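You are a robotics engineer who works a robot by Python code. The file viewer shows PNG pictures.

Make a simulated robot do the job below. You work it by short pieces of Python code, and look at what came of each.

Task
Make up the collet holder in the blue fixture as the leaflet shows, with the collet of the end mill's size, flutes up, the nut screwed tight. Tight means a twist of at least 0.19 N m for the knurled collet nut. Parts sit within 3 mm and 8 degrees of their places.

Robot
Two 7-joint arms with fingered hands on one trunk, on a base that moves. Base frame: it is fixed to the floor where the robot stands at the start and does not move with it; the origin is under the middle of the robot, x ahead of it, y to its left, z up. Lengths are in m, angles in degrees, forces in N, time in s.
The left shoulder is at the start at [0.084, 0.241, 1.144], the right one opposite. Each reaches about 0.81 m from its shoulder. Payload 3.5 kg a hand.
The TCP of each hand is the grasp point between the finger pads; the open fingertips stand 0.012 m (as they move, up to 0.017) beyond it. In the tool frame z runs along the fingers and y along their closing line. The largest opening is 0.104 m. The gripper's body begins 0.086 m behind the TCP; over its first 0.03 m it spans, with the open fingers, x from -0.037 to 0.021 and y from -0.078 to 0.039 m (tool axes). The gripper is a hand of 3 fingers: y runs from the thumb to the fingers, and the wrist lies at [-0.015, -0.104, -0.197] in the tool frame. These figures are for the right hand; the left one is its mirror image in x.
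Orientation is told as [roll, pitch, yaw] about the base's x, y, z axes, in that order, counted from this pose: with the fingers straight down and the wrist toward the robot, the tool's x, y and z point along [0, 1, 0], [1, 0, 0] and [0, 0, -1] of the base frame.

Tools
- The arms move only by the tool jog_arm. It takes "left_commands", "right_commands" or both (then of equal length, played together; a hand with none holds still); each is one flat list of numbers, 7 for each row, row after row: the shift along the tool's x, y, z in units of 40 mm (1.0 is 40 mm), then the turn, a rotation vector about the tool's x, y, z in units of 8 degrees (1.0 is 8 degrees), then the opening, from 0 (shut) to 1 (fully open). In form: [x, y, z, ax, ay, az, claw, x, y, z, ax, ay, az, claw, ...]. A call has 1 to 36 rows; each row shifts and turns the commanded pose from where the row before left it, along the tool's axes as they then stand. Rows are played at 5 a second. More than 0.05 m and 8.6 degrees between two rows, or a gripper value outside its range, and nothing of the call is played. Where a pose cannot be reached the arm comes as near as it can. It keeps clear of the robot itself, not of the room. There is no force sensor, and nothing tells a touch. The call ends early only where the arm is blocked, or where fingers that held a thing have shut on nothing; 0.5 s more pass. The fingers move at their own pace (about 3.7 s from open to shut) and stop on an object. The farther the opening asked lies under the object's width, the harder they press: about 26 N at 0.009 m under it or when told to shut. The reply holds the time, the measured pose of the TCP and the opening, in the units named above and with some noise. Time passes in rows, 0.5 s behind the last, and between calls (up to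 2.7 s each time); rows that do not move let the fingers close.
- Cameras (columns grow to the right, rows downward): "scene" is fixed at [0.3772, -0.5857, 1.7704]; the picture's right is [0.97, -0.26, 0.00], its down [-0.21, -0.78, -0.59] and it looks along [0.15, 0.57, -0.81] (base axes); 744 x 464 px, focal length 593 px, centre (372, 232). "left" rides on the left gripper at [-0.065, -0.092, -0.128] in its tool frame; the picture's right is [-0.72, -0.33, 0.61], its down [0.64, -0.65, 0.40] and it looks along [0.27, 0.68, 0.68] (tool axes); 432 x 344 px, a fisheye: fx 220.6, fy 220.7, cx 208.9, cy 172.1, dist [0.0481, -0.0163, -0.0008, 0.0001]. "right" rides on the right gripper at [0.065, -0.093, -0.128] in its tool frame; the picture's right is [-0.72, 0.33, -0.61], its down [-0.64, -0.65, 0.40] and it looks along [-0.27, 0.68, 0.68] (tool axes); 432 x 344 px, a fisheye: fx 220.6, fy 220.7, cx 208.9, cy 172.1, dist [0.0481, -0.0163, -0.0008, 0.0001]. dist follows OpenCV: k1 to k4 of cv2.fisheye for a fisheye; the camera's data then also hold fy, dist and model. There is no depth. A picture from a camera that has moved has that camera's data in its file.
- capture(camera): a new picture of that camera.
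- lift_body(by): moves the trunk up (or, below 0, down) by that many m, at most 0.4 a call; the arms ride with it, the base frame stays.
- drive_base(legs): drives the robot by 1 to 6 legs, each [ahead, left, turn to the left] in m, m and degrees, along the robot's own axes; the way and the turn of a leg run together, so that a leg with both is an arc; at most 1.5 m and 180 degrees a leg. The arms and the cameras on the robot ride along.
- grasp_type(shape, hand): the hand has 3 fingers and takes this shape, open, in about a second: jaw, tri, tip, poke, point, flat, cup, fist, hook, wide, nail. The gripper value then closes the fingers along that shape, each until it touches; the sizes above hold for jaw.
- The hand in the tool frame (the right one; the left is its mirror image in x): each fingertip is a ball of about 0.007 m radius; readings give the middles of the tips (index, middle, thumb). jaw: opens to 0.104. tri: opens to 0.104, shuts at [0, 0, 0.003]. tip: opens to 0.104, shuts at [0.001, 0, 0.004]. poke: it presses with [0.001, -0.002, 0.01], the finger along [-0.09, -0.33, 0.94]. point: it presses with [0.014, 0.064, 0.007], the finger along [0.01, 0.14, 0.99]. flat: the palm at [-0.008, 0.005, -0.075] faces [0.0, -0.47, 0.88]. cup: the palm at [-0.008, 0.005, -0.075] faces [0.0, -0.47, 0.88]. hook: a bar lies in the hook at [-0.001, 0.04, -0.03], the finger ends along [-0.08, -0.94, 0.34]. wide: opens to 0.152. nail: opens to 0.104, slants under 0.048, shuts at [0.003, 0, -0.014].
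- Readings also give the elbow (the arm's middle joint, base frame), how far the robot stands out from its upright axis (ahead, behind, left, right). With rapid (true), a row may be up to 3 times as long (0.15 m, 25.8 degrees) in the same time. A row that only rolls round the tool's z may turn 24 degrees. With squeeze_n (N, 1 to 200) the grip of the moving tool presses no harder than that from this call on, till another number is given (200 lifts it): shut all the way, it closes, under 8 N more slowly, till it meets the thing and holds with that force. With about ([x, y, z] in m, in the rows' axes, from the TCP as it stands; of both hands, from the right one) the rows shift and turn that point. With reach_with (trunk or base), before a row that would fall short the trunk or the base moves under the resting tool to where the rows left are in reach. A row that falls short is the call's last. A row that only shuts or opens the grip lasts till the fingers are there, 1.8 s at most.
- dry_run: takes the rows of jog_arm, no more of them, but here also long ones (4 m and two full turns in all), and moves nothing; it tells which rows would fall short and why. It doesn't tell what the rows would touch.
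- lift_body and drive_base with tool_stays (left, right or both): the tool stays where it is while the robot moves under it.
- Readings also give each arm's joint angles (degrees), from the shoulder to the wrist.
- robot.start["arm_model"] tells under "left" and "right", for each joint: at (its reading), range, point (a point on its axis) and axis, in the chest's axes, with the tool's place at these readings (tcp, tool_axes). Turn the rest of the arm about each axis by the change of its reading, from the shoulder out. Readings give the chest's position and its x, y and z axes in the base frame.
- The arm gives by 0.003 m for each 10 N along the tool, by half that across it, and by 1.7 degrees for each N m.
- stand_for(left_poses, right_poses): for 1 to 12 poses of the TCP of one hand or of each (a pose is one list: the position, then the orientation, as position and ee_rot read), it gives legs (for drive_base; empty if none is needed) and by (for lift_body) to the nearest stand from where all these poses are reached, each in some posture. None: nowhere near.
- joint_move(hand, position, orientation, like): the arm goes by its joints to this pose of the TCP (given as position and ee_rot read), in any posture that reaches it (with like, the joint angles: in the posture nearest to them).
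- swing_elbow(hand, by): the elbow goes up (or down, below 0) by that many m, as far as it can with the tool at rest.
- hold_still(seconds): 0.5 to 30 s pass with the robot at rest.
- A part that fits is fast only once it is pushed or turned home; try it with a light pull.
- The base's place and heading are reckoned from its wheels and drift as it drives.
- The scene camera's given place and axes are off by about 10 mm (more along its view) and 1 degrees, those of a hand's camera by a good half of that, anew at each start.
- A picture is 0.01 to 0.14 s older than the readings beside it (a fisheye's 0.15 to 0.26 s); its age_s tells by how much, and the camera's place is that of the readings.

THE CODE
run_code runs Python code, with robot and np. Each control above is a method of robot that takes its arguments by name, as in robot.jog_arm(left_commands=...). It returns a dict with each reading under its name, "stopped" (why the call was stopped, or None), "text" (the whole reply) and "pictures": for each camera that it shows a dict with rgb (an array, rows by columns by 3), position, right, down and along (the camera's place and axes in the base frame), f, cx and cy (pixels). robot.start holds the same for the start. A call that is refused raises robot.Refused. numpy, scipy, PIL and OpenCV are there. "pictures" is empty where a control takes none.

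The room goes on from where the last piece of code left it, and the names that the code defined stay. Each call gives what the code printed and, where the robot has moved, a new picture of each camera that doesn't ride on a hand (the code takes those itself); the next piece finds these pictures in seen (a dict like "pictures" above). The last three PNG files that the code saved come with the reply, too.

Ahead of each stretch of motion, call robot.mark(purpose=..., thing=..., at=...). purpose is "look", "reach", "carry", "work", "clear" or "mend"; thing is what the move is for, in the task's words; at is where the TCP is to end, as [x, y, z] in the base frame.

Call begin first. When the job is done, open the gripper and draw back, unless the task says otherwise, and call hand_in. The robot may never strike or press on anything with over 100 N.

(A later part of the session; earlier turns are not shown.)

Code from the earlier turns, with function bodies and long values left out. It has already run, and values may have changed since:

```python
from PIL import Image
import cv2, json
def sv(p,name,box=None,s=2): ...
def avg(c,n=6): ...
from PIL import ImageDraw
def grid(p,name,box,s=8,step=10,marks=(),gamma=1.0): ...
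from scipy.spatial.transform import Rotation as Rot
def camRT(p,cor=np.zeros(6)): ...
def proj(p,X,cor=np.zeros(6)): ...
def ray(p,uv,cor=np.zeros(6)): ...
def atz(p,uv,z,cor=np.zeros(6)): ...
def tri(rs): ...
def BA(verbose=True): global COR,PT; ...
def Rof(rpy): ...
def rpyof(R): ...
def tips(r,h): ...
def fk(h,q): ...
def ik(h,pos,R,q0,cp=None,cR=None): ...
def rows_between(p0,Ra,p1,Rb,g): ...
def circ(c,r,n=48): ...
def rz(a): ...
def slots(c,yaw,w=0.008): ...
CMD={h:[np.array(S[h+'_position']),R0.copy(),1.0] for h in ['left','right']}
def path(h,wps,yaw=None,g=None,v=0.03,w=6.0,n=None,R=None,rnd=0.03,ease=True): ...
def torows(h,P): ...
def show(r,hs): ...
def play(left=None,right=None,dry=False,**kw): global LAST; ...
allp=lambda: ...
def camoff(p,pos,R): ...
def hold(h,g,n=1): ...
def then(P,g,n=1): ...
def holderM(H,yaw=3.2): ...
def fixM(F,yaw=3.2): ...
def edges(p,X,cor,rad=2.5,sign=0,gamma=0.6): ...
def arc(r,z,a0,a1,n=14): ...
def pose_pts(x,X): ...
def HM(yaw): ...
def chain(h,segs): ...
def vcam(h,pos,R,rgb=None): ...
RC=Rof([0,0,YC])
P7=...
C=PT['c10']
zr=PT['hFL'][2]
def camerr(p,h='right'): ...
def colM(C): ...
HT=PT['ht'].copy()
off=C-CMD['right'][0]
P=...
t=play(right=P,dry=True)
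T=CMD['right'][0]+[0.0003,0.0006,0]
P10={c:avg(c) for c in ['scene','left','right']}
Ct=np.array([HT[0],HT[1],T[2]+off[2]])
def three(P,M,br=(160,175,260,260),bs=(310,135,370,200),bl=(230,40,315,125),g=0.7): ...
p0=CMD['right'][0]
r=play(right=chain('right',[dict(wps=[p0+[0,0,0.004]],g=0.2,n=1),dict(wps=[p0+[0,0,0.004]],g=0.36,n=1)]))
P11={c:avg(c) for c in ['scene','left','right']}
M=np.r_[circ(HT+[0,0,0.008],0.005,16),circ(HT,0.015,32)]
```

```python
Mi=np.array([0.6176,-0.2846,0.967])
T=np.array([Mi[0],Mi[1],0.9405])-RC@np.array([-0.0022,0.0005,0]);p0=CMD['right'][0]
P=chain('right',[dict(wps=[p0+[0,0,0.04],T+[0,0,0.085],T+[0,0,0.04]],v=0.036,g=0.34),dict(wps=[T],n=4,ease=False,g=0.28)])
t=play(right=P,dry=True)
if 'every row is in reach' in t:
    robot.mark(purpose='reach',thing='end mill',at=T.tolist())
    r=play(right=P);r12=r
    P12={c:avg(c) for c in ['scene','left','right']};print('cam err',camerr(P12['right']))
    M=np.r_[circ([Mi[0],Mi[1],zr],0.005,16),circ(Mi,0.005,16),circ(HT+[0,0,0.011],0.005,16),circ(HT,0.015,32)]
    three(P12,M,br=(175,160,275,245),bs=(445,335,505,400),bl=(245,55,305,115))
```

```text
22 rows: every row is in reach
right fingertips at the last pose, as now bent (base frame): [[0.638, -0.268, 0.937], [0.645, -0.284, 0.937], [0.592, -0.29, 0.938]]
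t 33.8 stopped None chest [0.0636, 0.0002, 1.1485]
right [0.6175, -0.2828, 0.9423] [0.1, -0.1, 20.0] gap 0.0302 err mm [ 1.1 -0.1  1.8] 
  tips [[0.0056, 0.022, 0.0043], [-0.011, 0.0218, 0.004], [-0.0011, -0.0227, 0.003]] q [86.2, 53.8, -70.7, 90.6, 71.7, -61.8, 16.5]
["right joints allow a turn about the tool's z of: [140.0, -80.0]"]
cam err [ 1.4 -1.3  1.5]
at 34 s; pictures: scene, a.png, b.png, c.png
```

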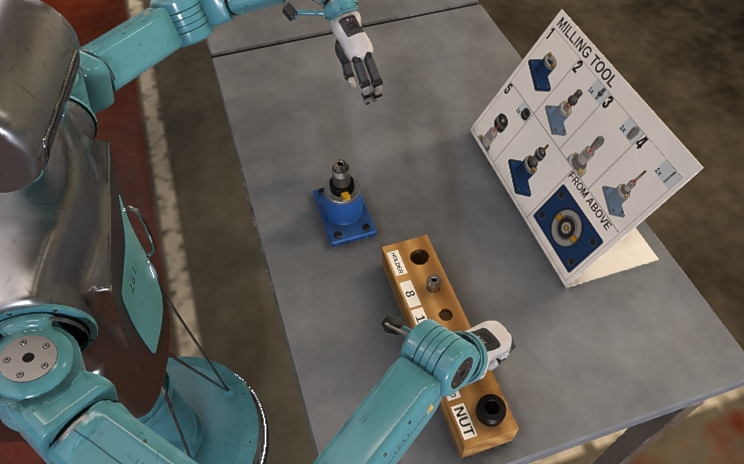

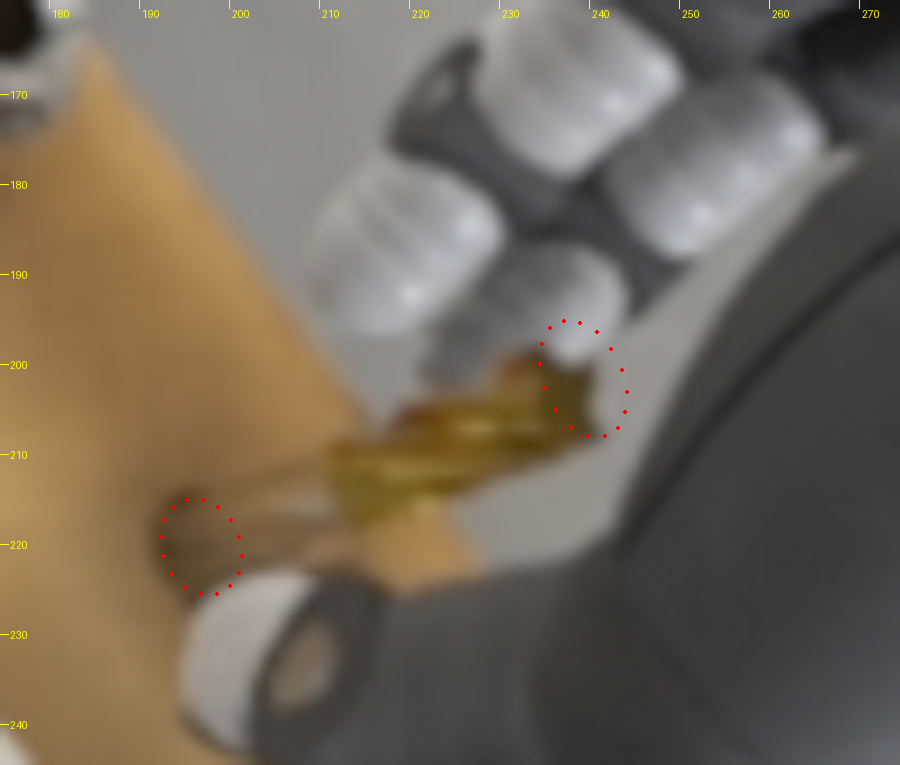

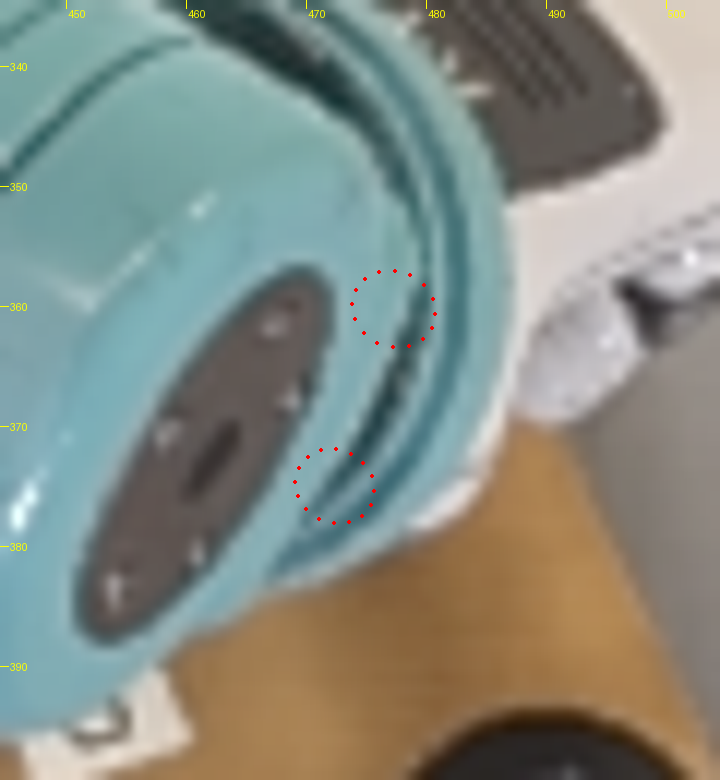

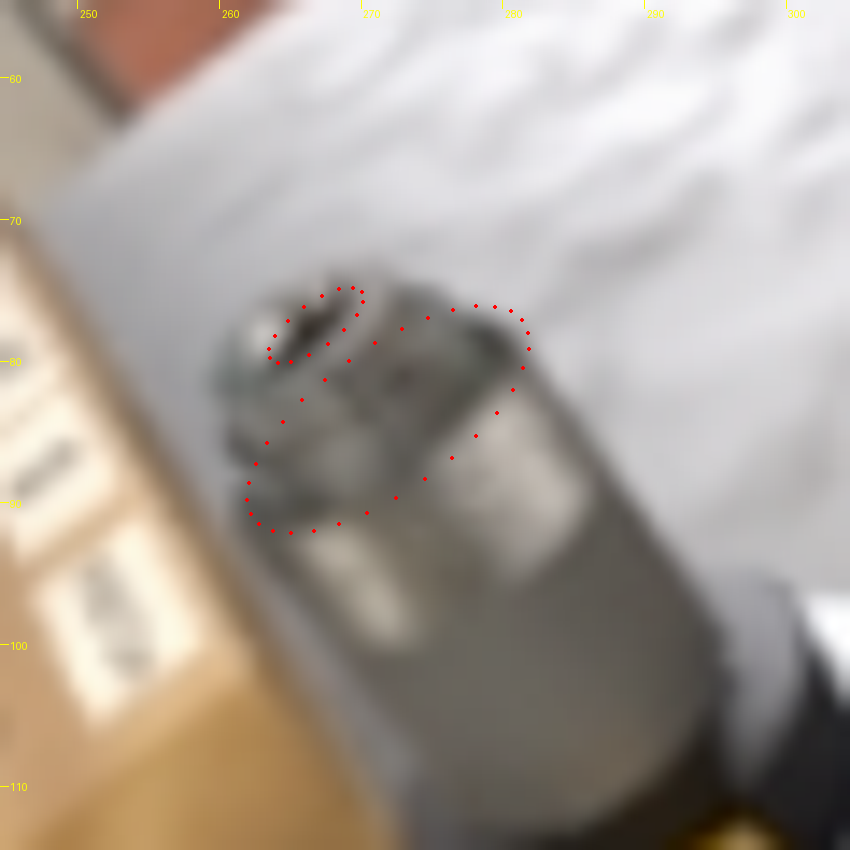

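```python
CMD['right'][0]=CMD['right'][0]+[0,0,0.0011]
T=CMD['right'][0]+[-0.0008,0.0005,-0.002]
r=play(right=then(path('right',[T],n=1,g=0.22),0,2),squeeze_n=10);r13=r;T13=T.copy()
P13={c:avg(c) for c in ['left','right']};print('cam err',camerr(P13['right']))
grid(P13['right'],'a.png',(175,160,275,245),9,gamma=0.7,marks=proj(P13['right'],M,COR['right']))
```

```text
t 35.9 stopped None chest [0.0636, 0.0002, 1.1485]
right [0.6159, -0.2817, 0.9386] [0.1, -0.1, 20.0] gap 0.0037 err mm [ 0.3  0.5 -1. ] 
  tips [[0.0061, 0.0039, 0.0033], [-0.0117, 0.0072, 0.0038], [0.0006, -0.0086, 0.0017]] q [85.9, 53.8, -70.8, 90.9, 71.4, -61.6, 16.9]
["right joints allow a turn about the tool's z of: [140.0, -70.0]"]
cam err [ 1.3 -0.2 -0.4]
at 36 s; pictures: scene, a.png
```

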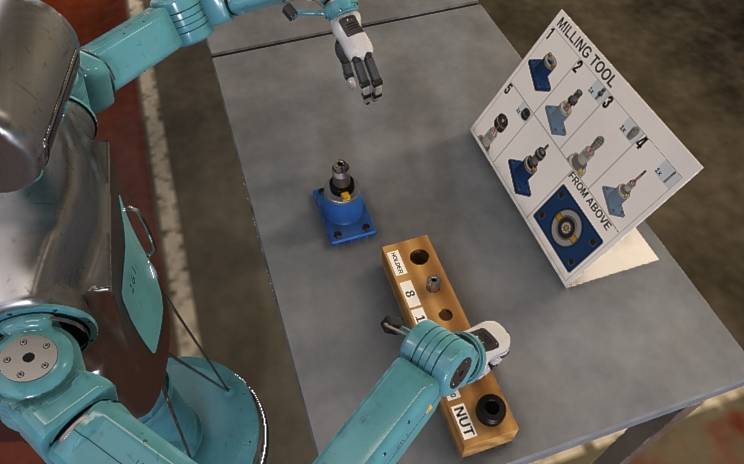

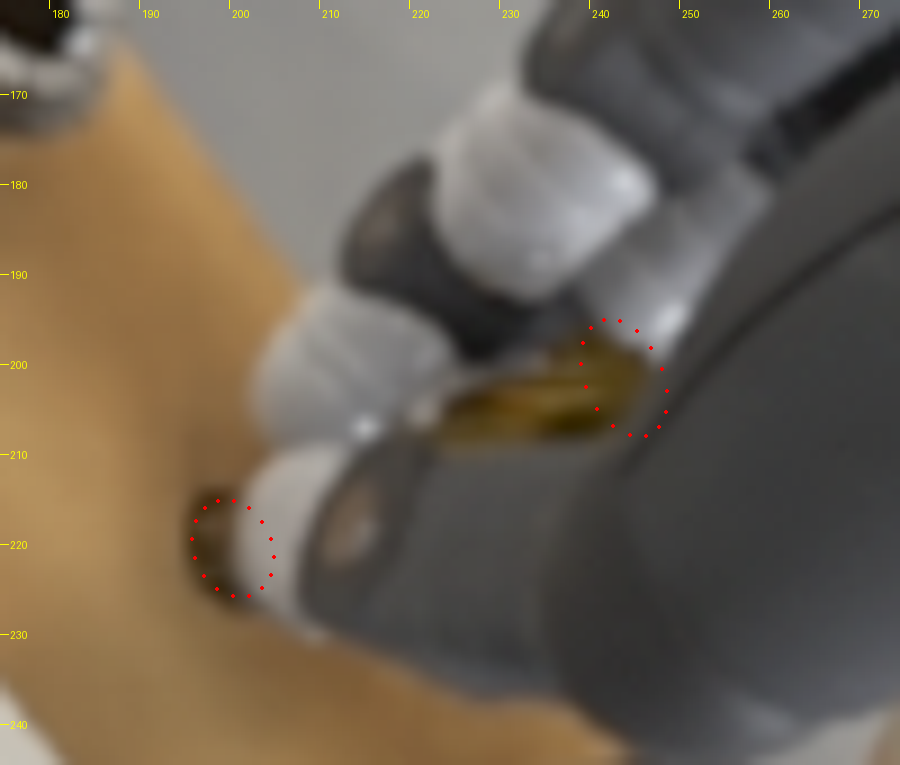

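```python
robot.mark(purpose='carry',thing='end mill',at=[0.509,0.117,1.016])
r=play(right=path('right',[CMD['right'][0]+[0,0,0.048]],n=5));r14=r
P14={c:avg(c) for c in ['left','right','scene']};print('cam err',camerr(P14['right']))
M=np.r_[circ([Mi[0],Mi[1],zr],0.005,16),circ(Mi+[0,0,0.048],0.005,16),circ(Mi+[0,0,0.048-0.072],0.005,16)]
three(P14,M,br=(160,170,270,250),bs=(445,315,515,400),bl=(180,20,250,90))
```

```text
t 37.4 stopped None chest [0.0637, 0.0002, 1.1485]
right [0.6154, -0.2814, 0.9868] [0.1, -0.2, 20.0] gap 0.003 err mm [-0.2  0.8 -0.8] 
  tips [[0.0061, 0.0039, 0.0033], [-0.0117, 0.0072, 0.0038], [0.0006, -0.0086, 0.0017]] q [90.4, 53.2, -68.4, 90.3, 74.2, -67.7, 16.0]
["right joints allow a turn about the tool's z of: [140.0, -70.0]"]
cam err [ 1.7 -1.2 -1.2]
at 37 s; pictures: scene, a.png, b.png, c.png
```

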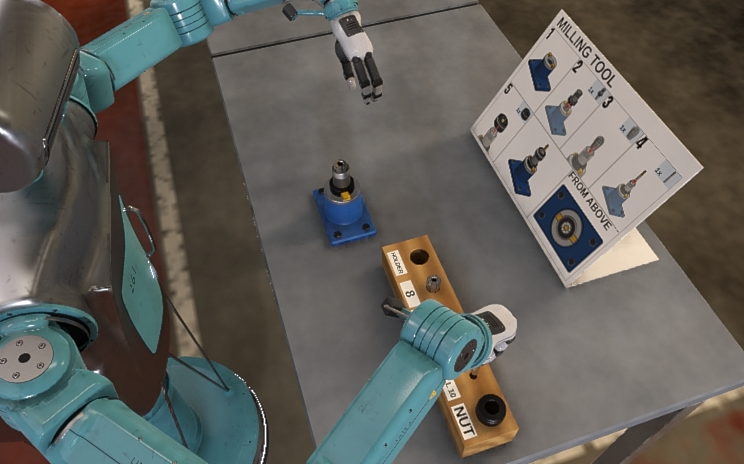

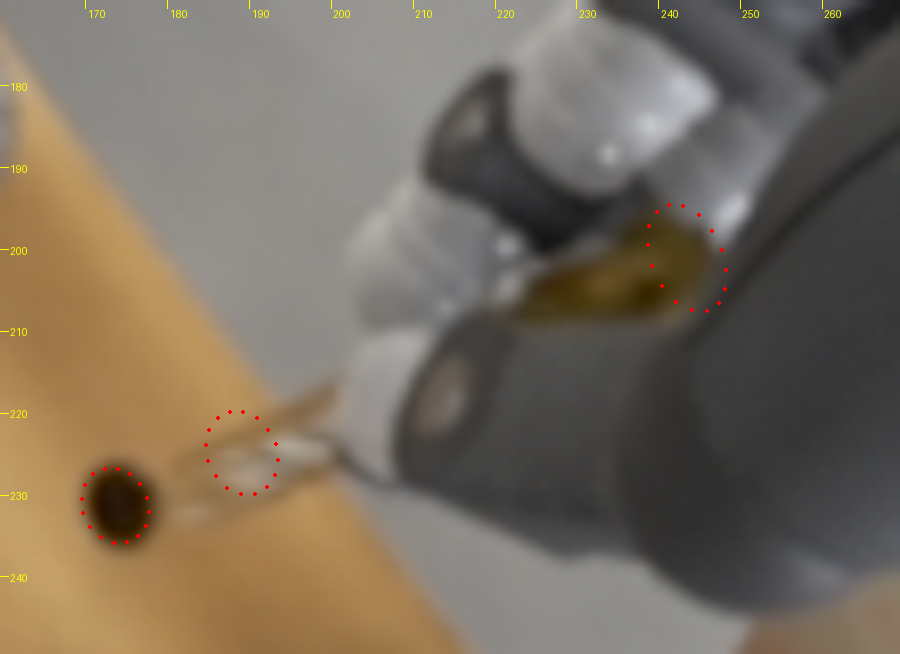

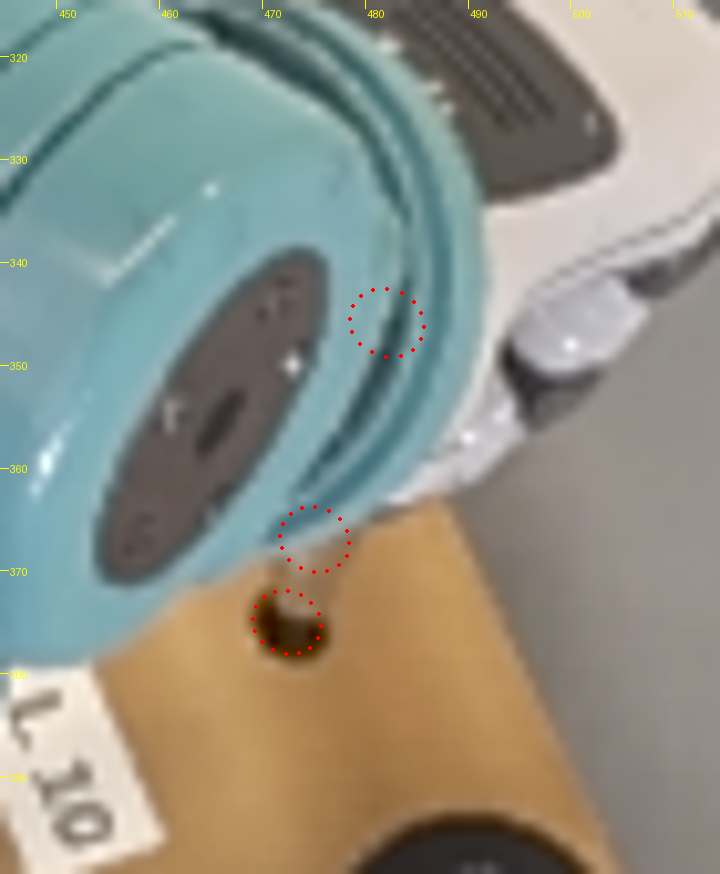

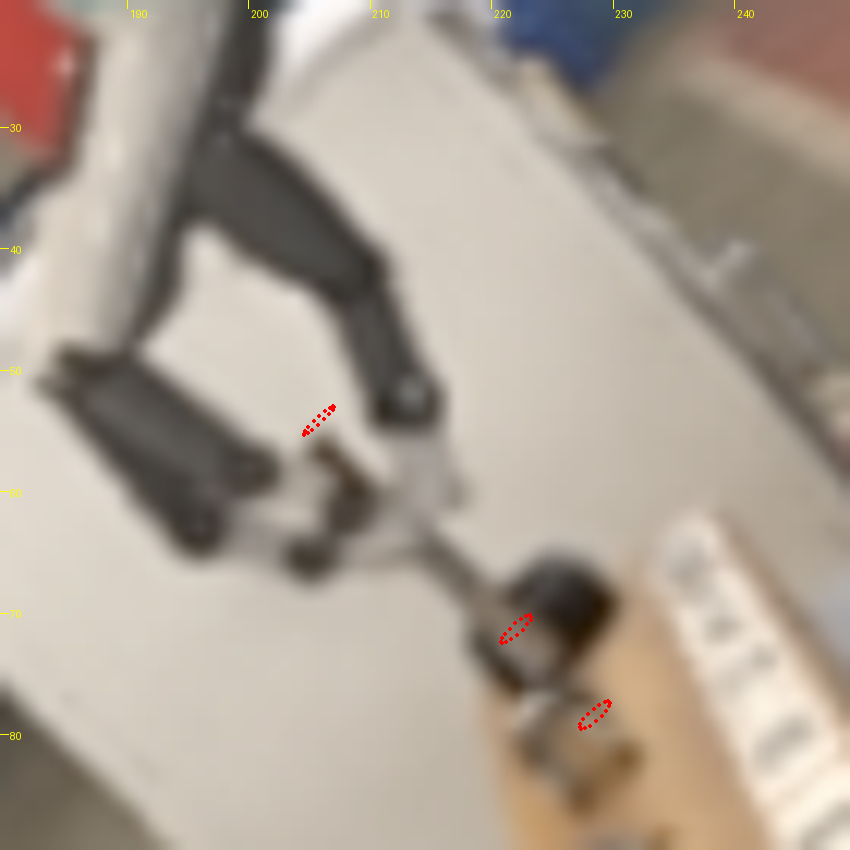

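```python
offm=Mi-T13;print(offm)
T=np.array([HT[0]-offm[0]+0.0008,HT[1]-offm[1],1.071]);p0=CMD['right'][0]
P=path('right',[p0+[-0.01,0.04,0.06],(0.54,0.0,1.095),T+[0,0,0.022],T],v=0.034)
t=play(right=P,dry=True)
if 'every row is in reach' in t:
    r=play(right=P);r15=r
    P15={c:avg(c,10) for c in ['scene','left','right']};print('cam err',camerr(P15['right']))
    CT=HT+[0,0,0.011];Mt=T+offm
    M=np.r_[circ(CT,0.005,16),circ(HT,0.015,32),circ([HT[0],HT[1],Mt[2]],0.005,16),circ([HT[0],HT[1],Mt[2]-0.085],0.005,16)]
    three(P15,M,br=(150,180,260,260),bs=(315,115,365,180),bl=(205,5,295,100))
```

```text
[ 0.00202229 -0.00239631  0.0274    ]
18 rows: every row is in reach
right fingertips at the last pose, as now bent (base frame): [[0.511, 0.124, 1.067], [0.519, 0.109, 1.066], [0.5, 0.115, 1.068]]
t 41.5 stopped None chest [0.0648, 0.0001, 1.147]
right [0.5091, 0.1165, 1.068] [0.1, -0.1, 20.0] gap 0.0002 err mm [-0.  -0.1 -3. ] 
  tips [[0.006, 0.0035, 0.0033], [-0.0117, 0.0072, 0.0038], [0.0007, -0.0087, 0.003]] q [111.7, -1.5, -79.4, 84.7, 66.3, -86.1, 65.9]
["right joints allow a turn about the tool's z of: [50.0, -100.0]"]
cam err [-1.3 -0.1 -2.4]
at 42 s; pictures: scene, a.png, b.png, c.png
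```

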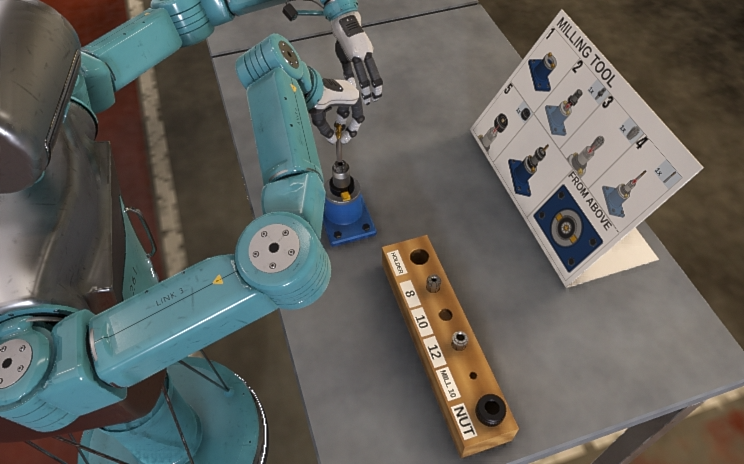

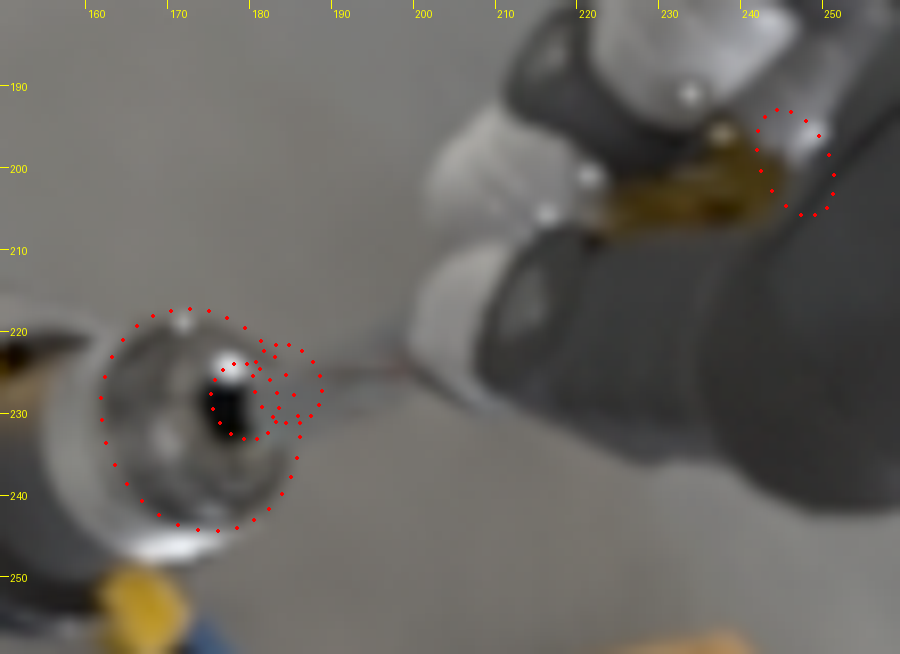

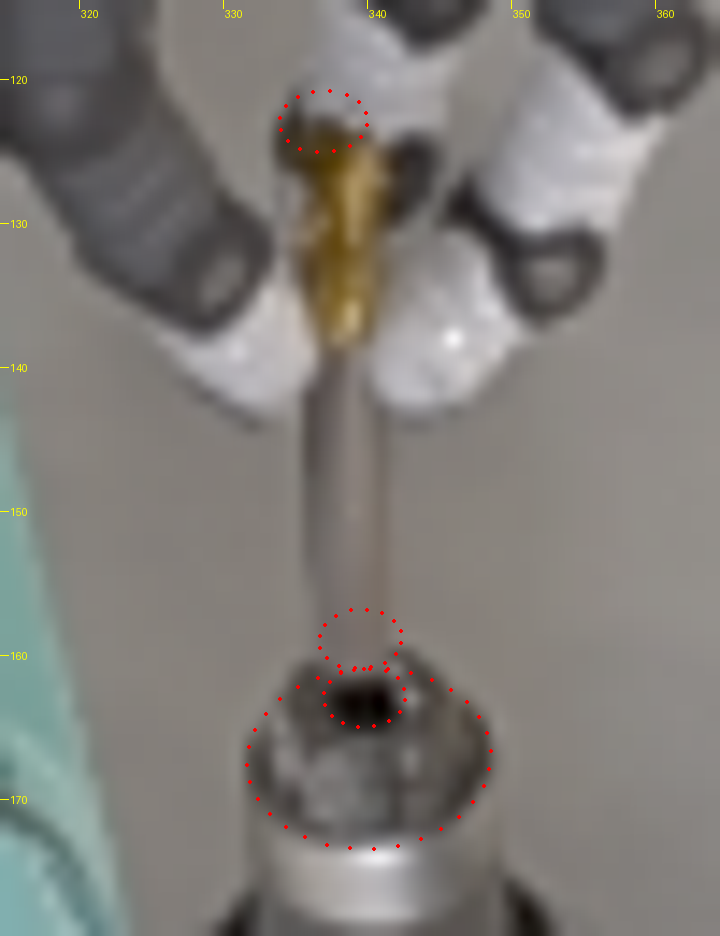

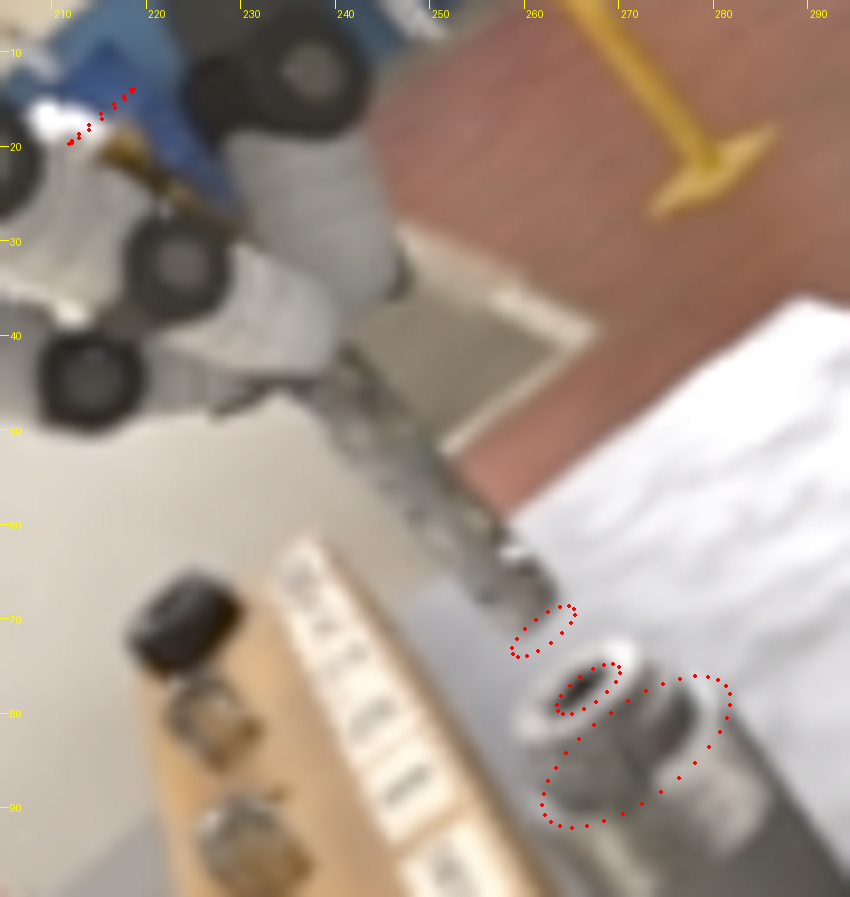

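```python
def rect(rgb,p,cor,c,z0,z1,w=0.02,res=0.0001):
    R,t=camRT(p,cor);d=np.array(c[:2])-t[:2];d/=np.linalg.norm(d);e=np.array([d[1],-d[0],0])
    u=np.arange(-w,w+1e-9,res);z=np.arange(z1,z0-1e-9,-res)
    X=np.array([c[0],c[1],0])+u[None,:,None]*e+z[:,None,None]*np.array([0,0,1.])
    uv=proj(p,X.reshape(-1,3),cor).reshape(len(z),len(u),2).astype(np.float32)
    return cv2.remap(rgb.astype(np.float32),uv[...,0],uv[...,1],cv2.INTER_CUBIC),e,u,z
def rects(P,name,z0,z1,w=0.02,res=0.00012,c=None,lims=None):
    c=HT if c is None else c;ims=[]
    for k in ['left','scene','right']:
        a,e,u,z=rect(P[k]['rgb'],P7['left'] if k=='left' else P[k],COR[k],c,z0,z1,w,res)
        lo,hi=(lims or {}).get(k,np.percentile(a,[0.5,99]));im=Image.fromarray((np.clip((a-lo)/(hi-lo),0,1)**(1 if lims else 0.7)*255).astype(np.uint8));d=ImageDraw.Draw(im)
        for zz in np.arange(np.ceil(z0*200)/200,z1,0.005):
            y=(z1-zz)/res
            if round(zz*1000)%10==0: d.text((2,y-5),'%.3f'%zz,fill=(255,255,0))
            for uu in np.arange(-0.03,0.0301,0.005):
                x=(uu+w)/res;d.ellipse([x-1,y-1,x+1,y+1],fill=(255,0,0) if abs(uu)<1e-6 else (0,255,0))
        d.text((40,2),k+' right=(%.2f,%.2f)'%tuple(e[:2]),fill=(255,255,0));ims.append(np.array(im))
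    Image.fromarray(np.hstack(ims)).save(name)
rects(P15,'a.png',0.965,1.105,lims=dict(left=(20,220),scene=(50,130),right=(40,110)))
Q={'left':P12['left'],'scene':P12['scene'],'right':dict(P15['right'],rgb=P14['right']['rgb'])}
rects(Q,'b.png',0.965,1.105,lims=dict(left=(20,220),scene=(20,130),right=(20,140)))
```

```text
at 42 s; pictures: a.png, b.png
```

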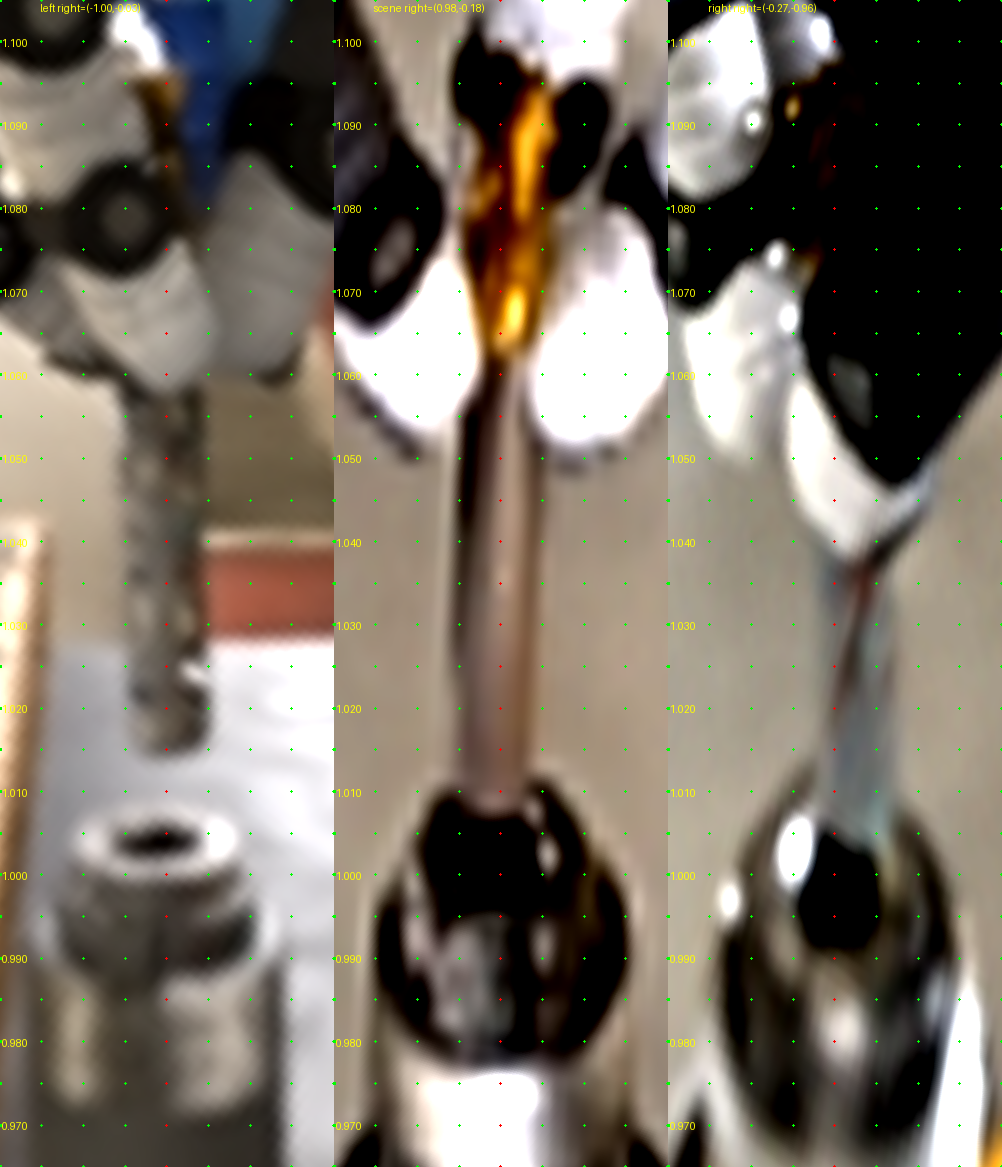

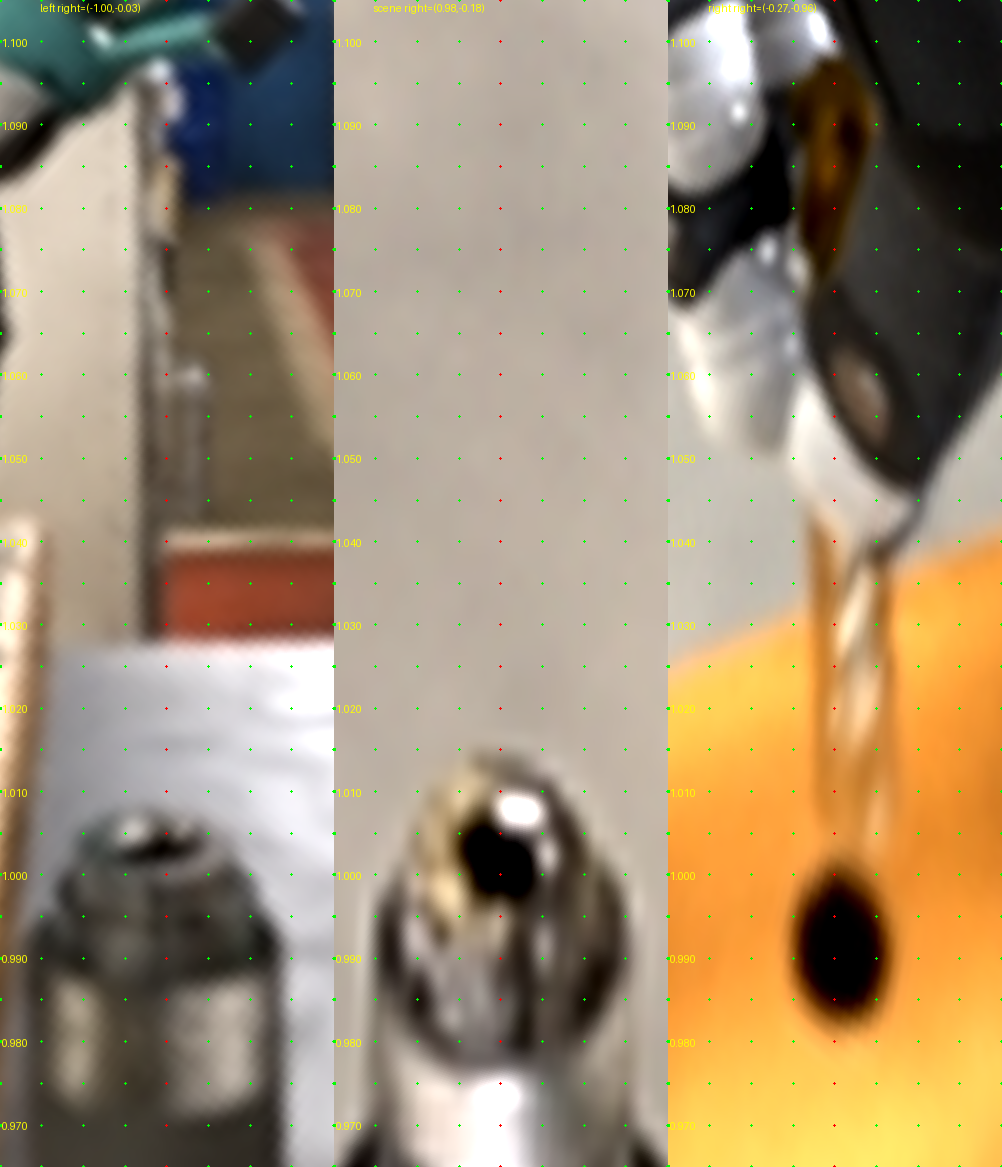

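```python
def about(h,pt,rv,shift):
    p,R,g=CMD[h];D=Rot.from_rotvec(np.radians(rv)).as_matrix()
    return np.array(pt)+np.array(shift)+D@(p-np.array(pt)),D@R
B=np.array([HT[0]-0.0016,HT[1]-0.0021,CMD['right'][0][2]-0.054])
T,Rn=about('right',B,[2.1,-1.5,0],[0.0016,0.00215,-0.008])
r=play(right=path('right',[T],R=Rn,n=3));r16=r
P16={c:avg(c,10) for c in ['scene','left','right']};print('cam err',camerr(P16['right']))
rects(P16,'a.png',0.965,1.10,lims=dict(left=(20,220),scene=(20,140),right=(10,120)))
```

```text
t 42.4 stopped None chest [0.0647, -0.0001, 1.1471]
right [0.5097, 0.1165, 1.0626] [1.5, -2.3, 20.1] gap 0.001 err mm [ 0.4 -0.2 -0.5] 
  tips [[0.0062, 0.0031, 0.0034], [-0.0117, 0.0072, 0.0038], [0.0005, -0.0097, 0.0019]] q [110.3, 0.2, -79.9, 88.1, 63.8, -84.5, 68.4]
["right joints allow a turn about the tool's z of: [60.0, -100.0]"]
cam err [ 0.8 -1.7 -0.3]
at 42 s; pictures: scene, a.png
```

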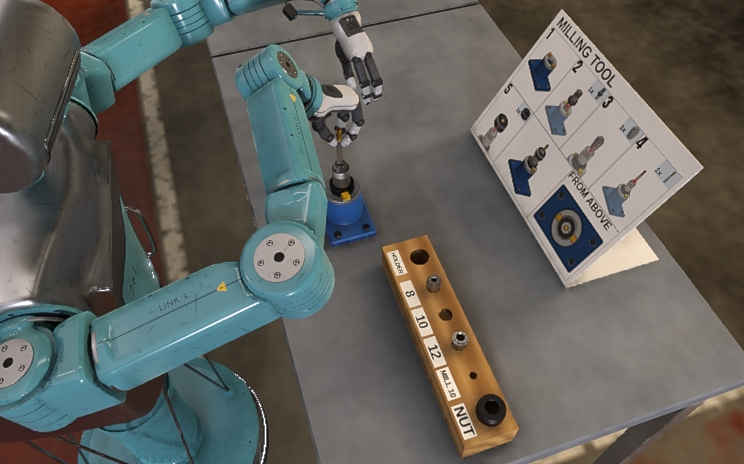

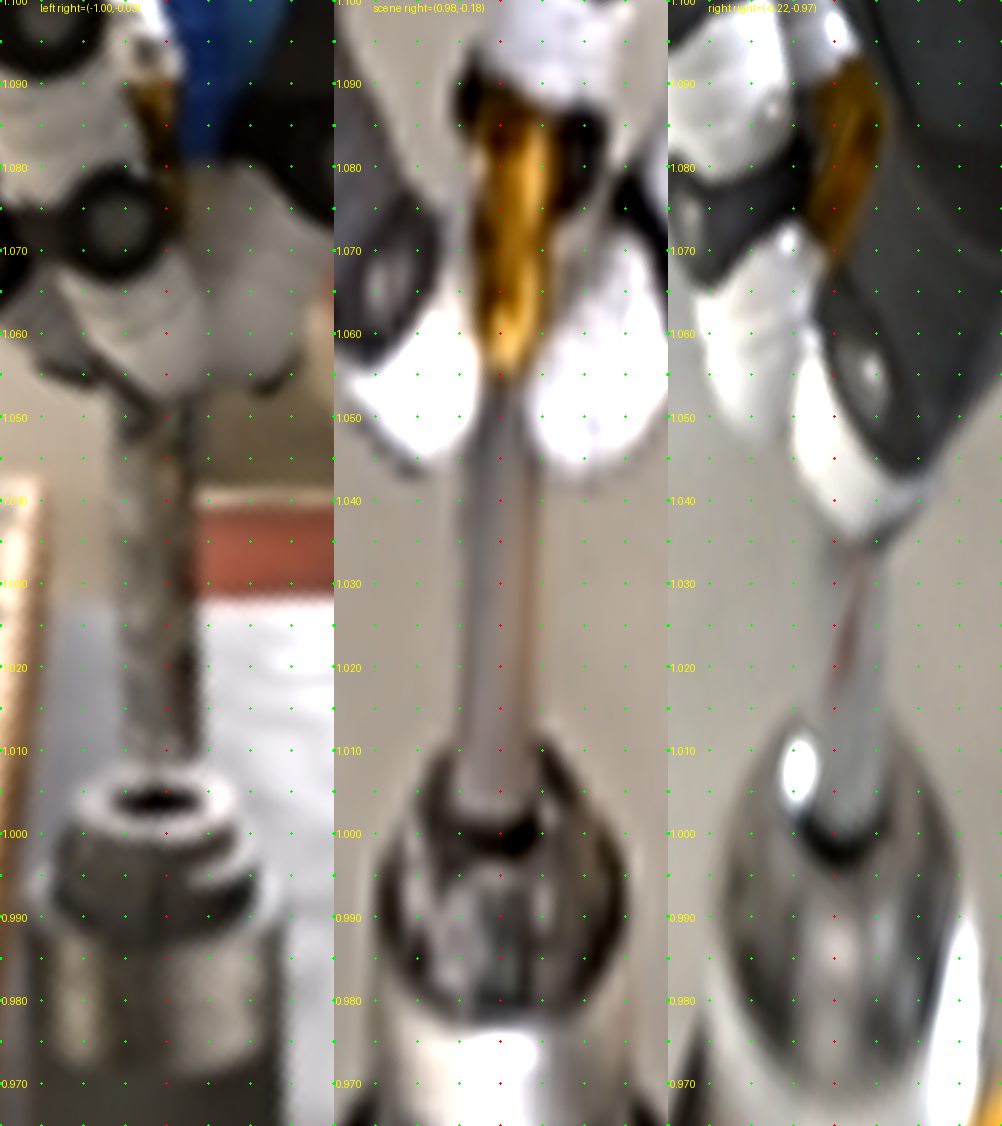

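```python
B=np.array([HT[0]-0.00085,HT[1]-0.0007,CMD['right'][0][2]-0.054])
T,Rn=about('right',B,[-0.2,-1.8,0],[0.00095,0.0007,-0.002])
r=play(right=chain('right',[dict(wps=[T],R=Rn,n=2,ease=False),dict(wps=[T-[0,0,0.012]],n=4,ease=False)]));r17=r
P17={c:avg(c,10) for c in ['scene','left','right']};print('cam err',camerr(P17['right']))
rects(P17,'a.png',0.965,1.10,lims=dict(left=(20,220),scene=(20,140),right=(10,120)))
```

```text
t 43.9 stopped None chest [0.0647, -0.0, 1.1471]
right [0.5091, 0.1182, 1.0478] [0.8, -3.7, 20.1] gap 0.001 err mm [ 0.6  0.6 -1.3] 
  tips [[0.0062, 0.0031, 0.0034], [-0.0117, 0.0072, 0.0038], [0.0005, -0.0097, 0.0019]] q [109.0, 0.4, -81.5, 90.2, 60.7, -83.8, 70.6]
["right joints allow a turn about the tool's z of: [60.0, -110.0]"]
cam err [ 1.1 -1.2 -0.3]
at 44 s; pictures: scene, a.png
```

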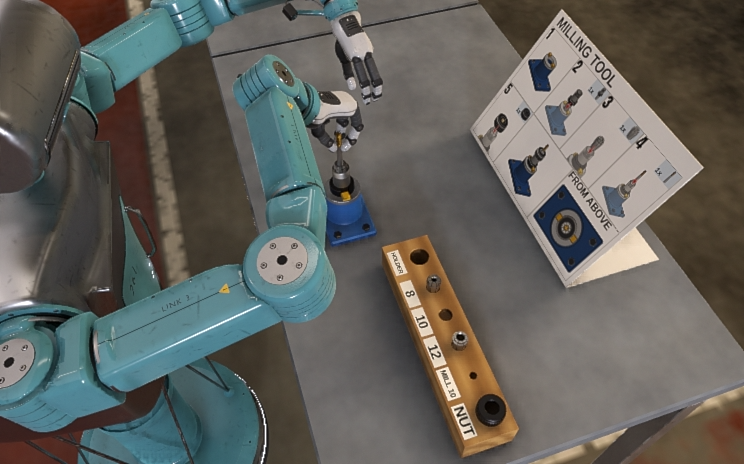

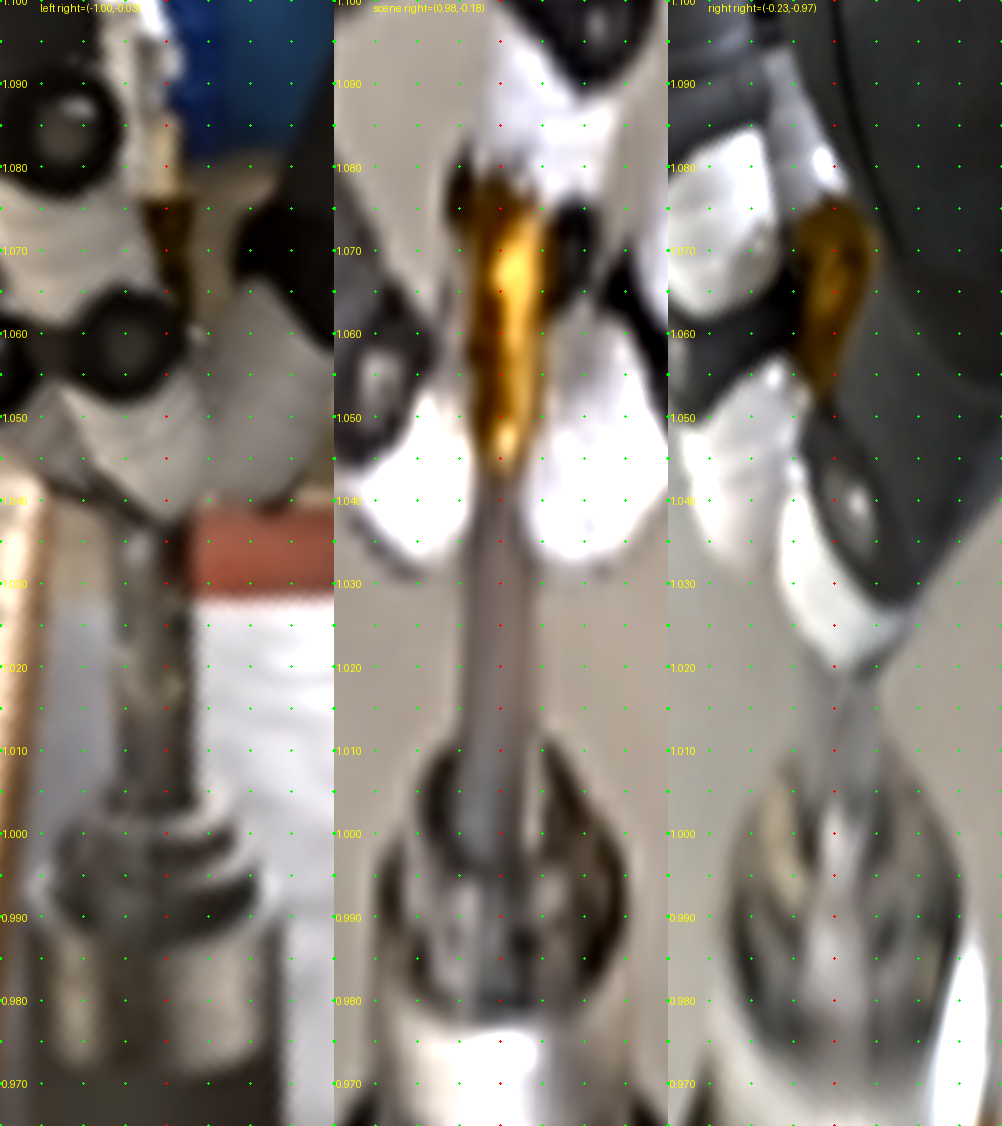

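```python
T=CMD['right'][0]+[-0.0002,-0.0004,-0.025]
r=play(right=path('right',[T],n=5));r18=r
P18={c:avg(c,8) for c in ['scene','left','right']};print('cam err',camerr(P18['right']))
rects(P18,'a.png',0.965,1.08,lims=dict(left=(20,220),scene=(20,180),right=(10,160)))
```

```text
t 45.4 stopped None chest [0.0646, -0.0, 1.1471]
right [0.5081, 0.1172, 1.0248] [0.8, -3.7, 20.1] gap 0.0 err mm [-0.2 -0.   0.7] 
  tips [[0.0055, 0.003, 0.0044], [-0.0118, 0.006, 0.0035], [0.0011, -0.0092, 0.0025]] q [106.4, 0.9, -83.3, 91.9, 58.0, -82.6, 72.3]
["right joints allow a turn about the tool's z of: [60.0, -110.0]"]
cam err [ 0.3  0.1 -0.7]
at 45 s; pictures: scene, a.png
```

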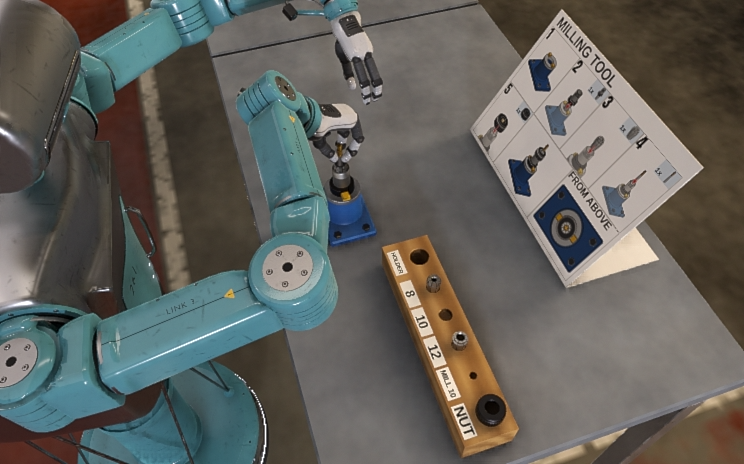

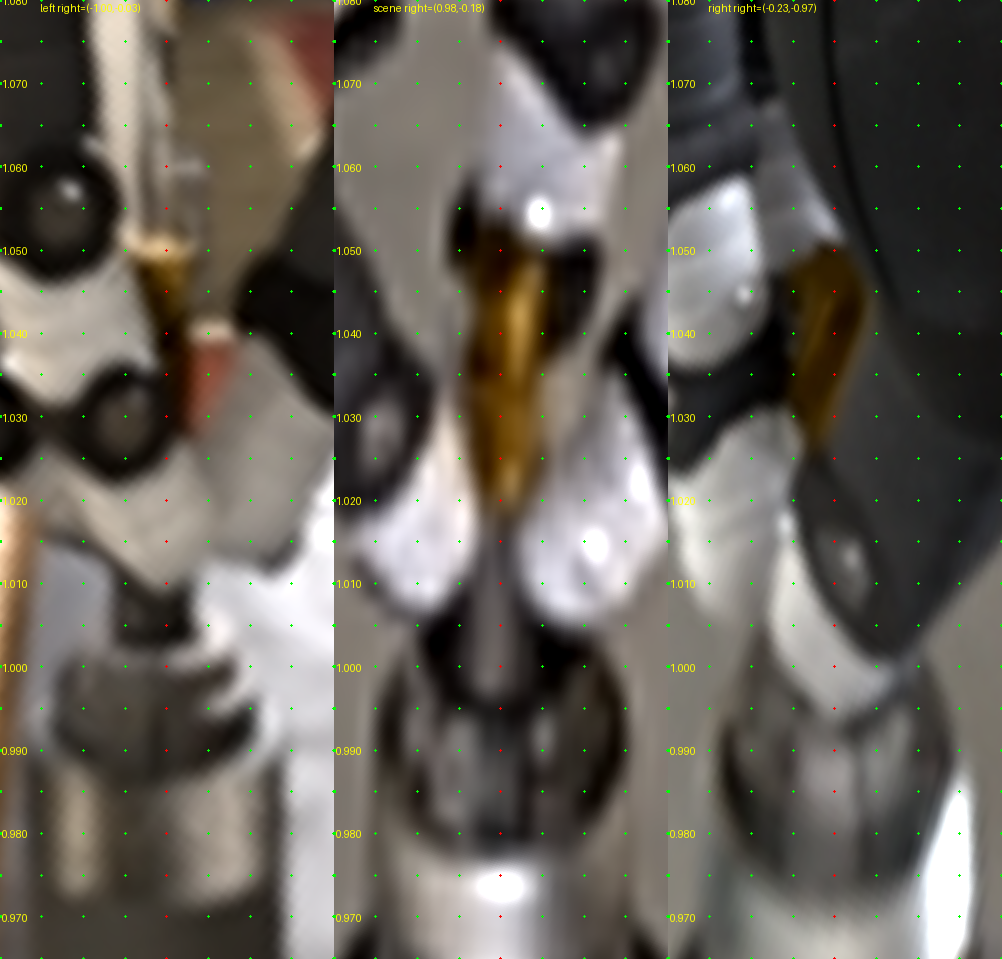

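```python
T=CMD['right'][0]+[0,0,-0.008]
r=play(right=path('right',[T],n=3));r19=r
P19={c:avg(c,8) for c in ['scene','left','right']};print('cam err',camerr(P19['right']))
rects(P19,'a.png',0.965,1.08,lims=dict(left=(20,220),scene=(20,180),right=(10,160)))
```

```text
t 46.3 stopped None chest [0.0647, -0.0, 1.1471]
right [0.5083, 0.1169, 1.0154] [0.8, -3.7, 20.1] gap 0.001 err mm [-0.  -0.3 -0.7] 
  tips [[0.0055, 0.003, 0.0044], [-0.0118, 0.006, 0.0035], [0.0006, -0.0072, 0.0018]] q [105.5, 1.0, -83.9, 92.2, 57.1, -82.2, 72.7]
["right joints allow a turn about the tool's z of: [60.0, -110.0]"]
cam err [ 1.  -0.6 -0.9]
at 46 s; pictures: scene, a.png
```

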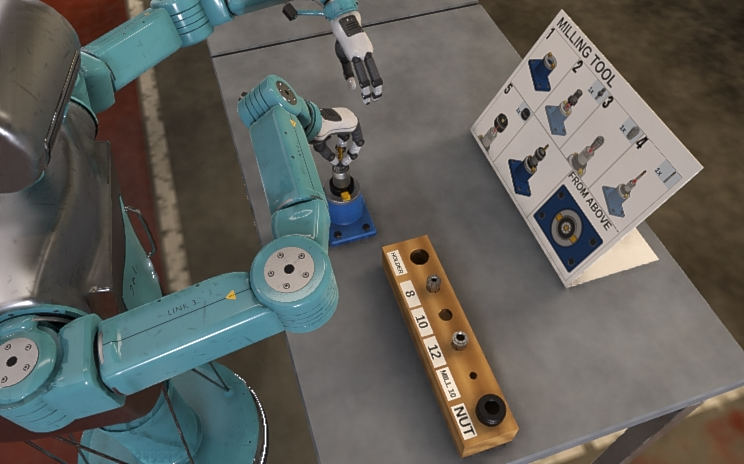

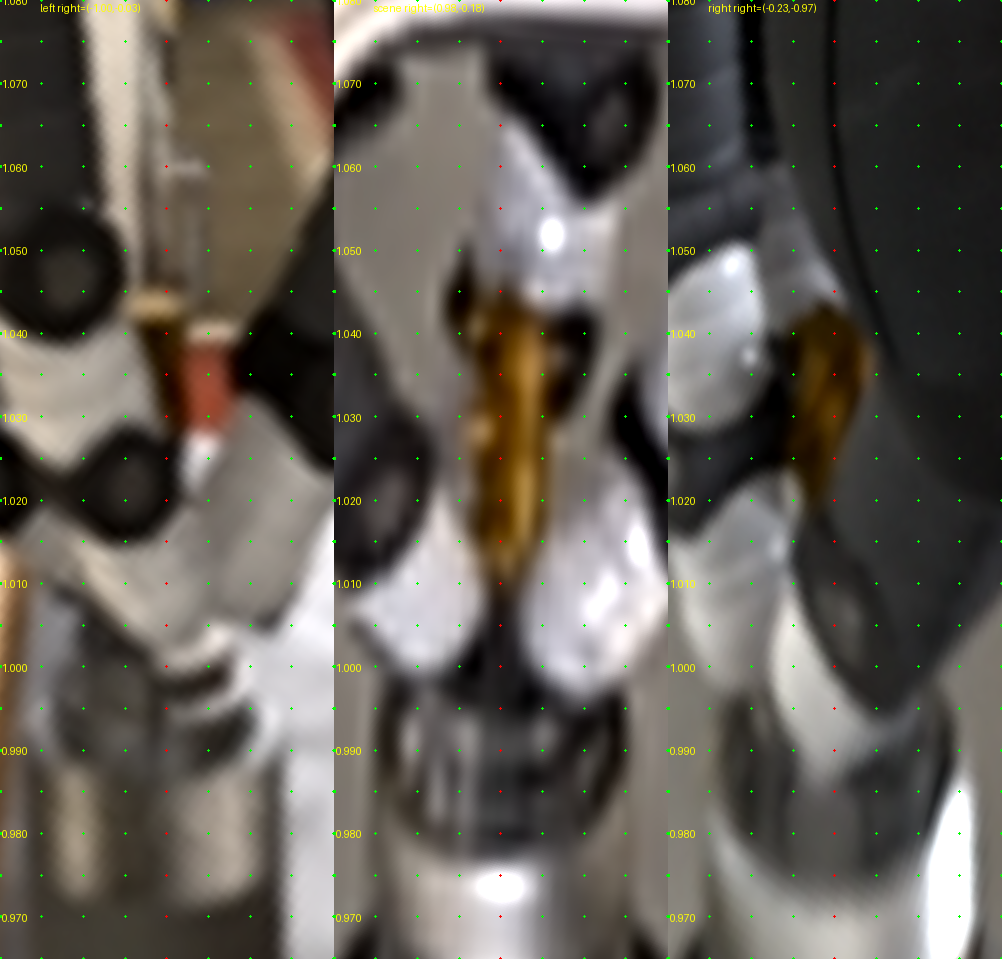

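```python
p0=CMD['right'][0];T=p0+[0,0,0.048]
robot.mark(purpose='clear',thing='end mill',at=T.tolist())
r=play(right=chain('right',[dict(wps=[p0],g=0.3,n=1),dict(wps=[T],g=0.5,R=RC,n=4)]))
P20={c:avg(c,8) for c in ['scene','left','right']};print('cam err',camerr(P20['right']))
rects(P20,'a.png',0.965,1.08,lims=dict(left=(20,220),scene=(20,180),right=(10,160)))
N=PT['nut'];print(N)
def nutM(c,z0,h=0.024,R=0.022): return np.r_[circ([c[0],c[1],z0],R),circ([c[0],c[1],z0+h],R-0.002),circ([c[0],c[1],z0+h],0.011,24)]
M=nutM(N,zr-0.0005)
grid(P7['right'],'b.png',(245,300,305,344),14,gamma=0.5,marks=proj(P7['right'],M,COR['right']))
grid(P20['scene'],'c.png',(465,385,515,435),14,gamma=0.5,marks=proj(P20['scene'],M,COR['scene']))
```

```text
t 48.8 stopped None chest [0.0638, -0.0006, 1.1472]
right [0.5088, 0.1167, 1.0654] [0.0, 0.1, 20.1] gap 0.0505 err mm [ 0.5 -0.5  1.3] 
  tips [[0.0058, 0.0333, 0.0037], [-0.0108, 0.0327, 0.0039], [-0.0009, -0.0337, 0.003]] q [111.0, -1.6, -79.5, 84.5, 66.0, -86.1, 65.9]
["right joints allow a turn about the tool's z of: [50.0, -100.0]"]
cam err [ 1.3 -0.2  2.6]
[ 0.62041347 -0.34501708  0.93496057]
at 49 s; pictures: scene, a.png, b.png, c.png
```

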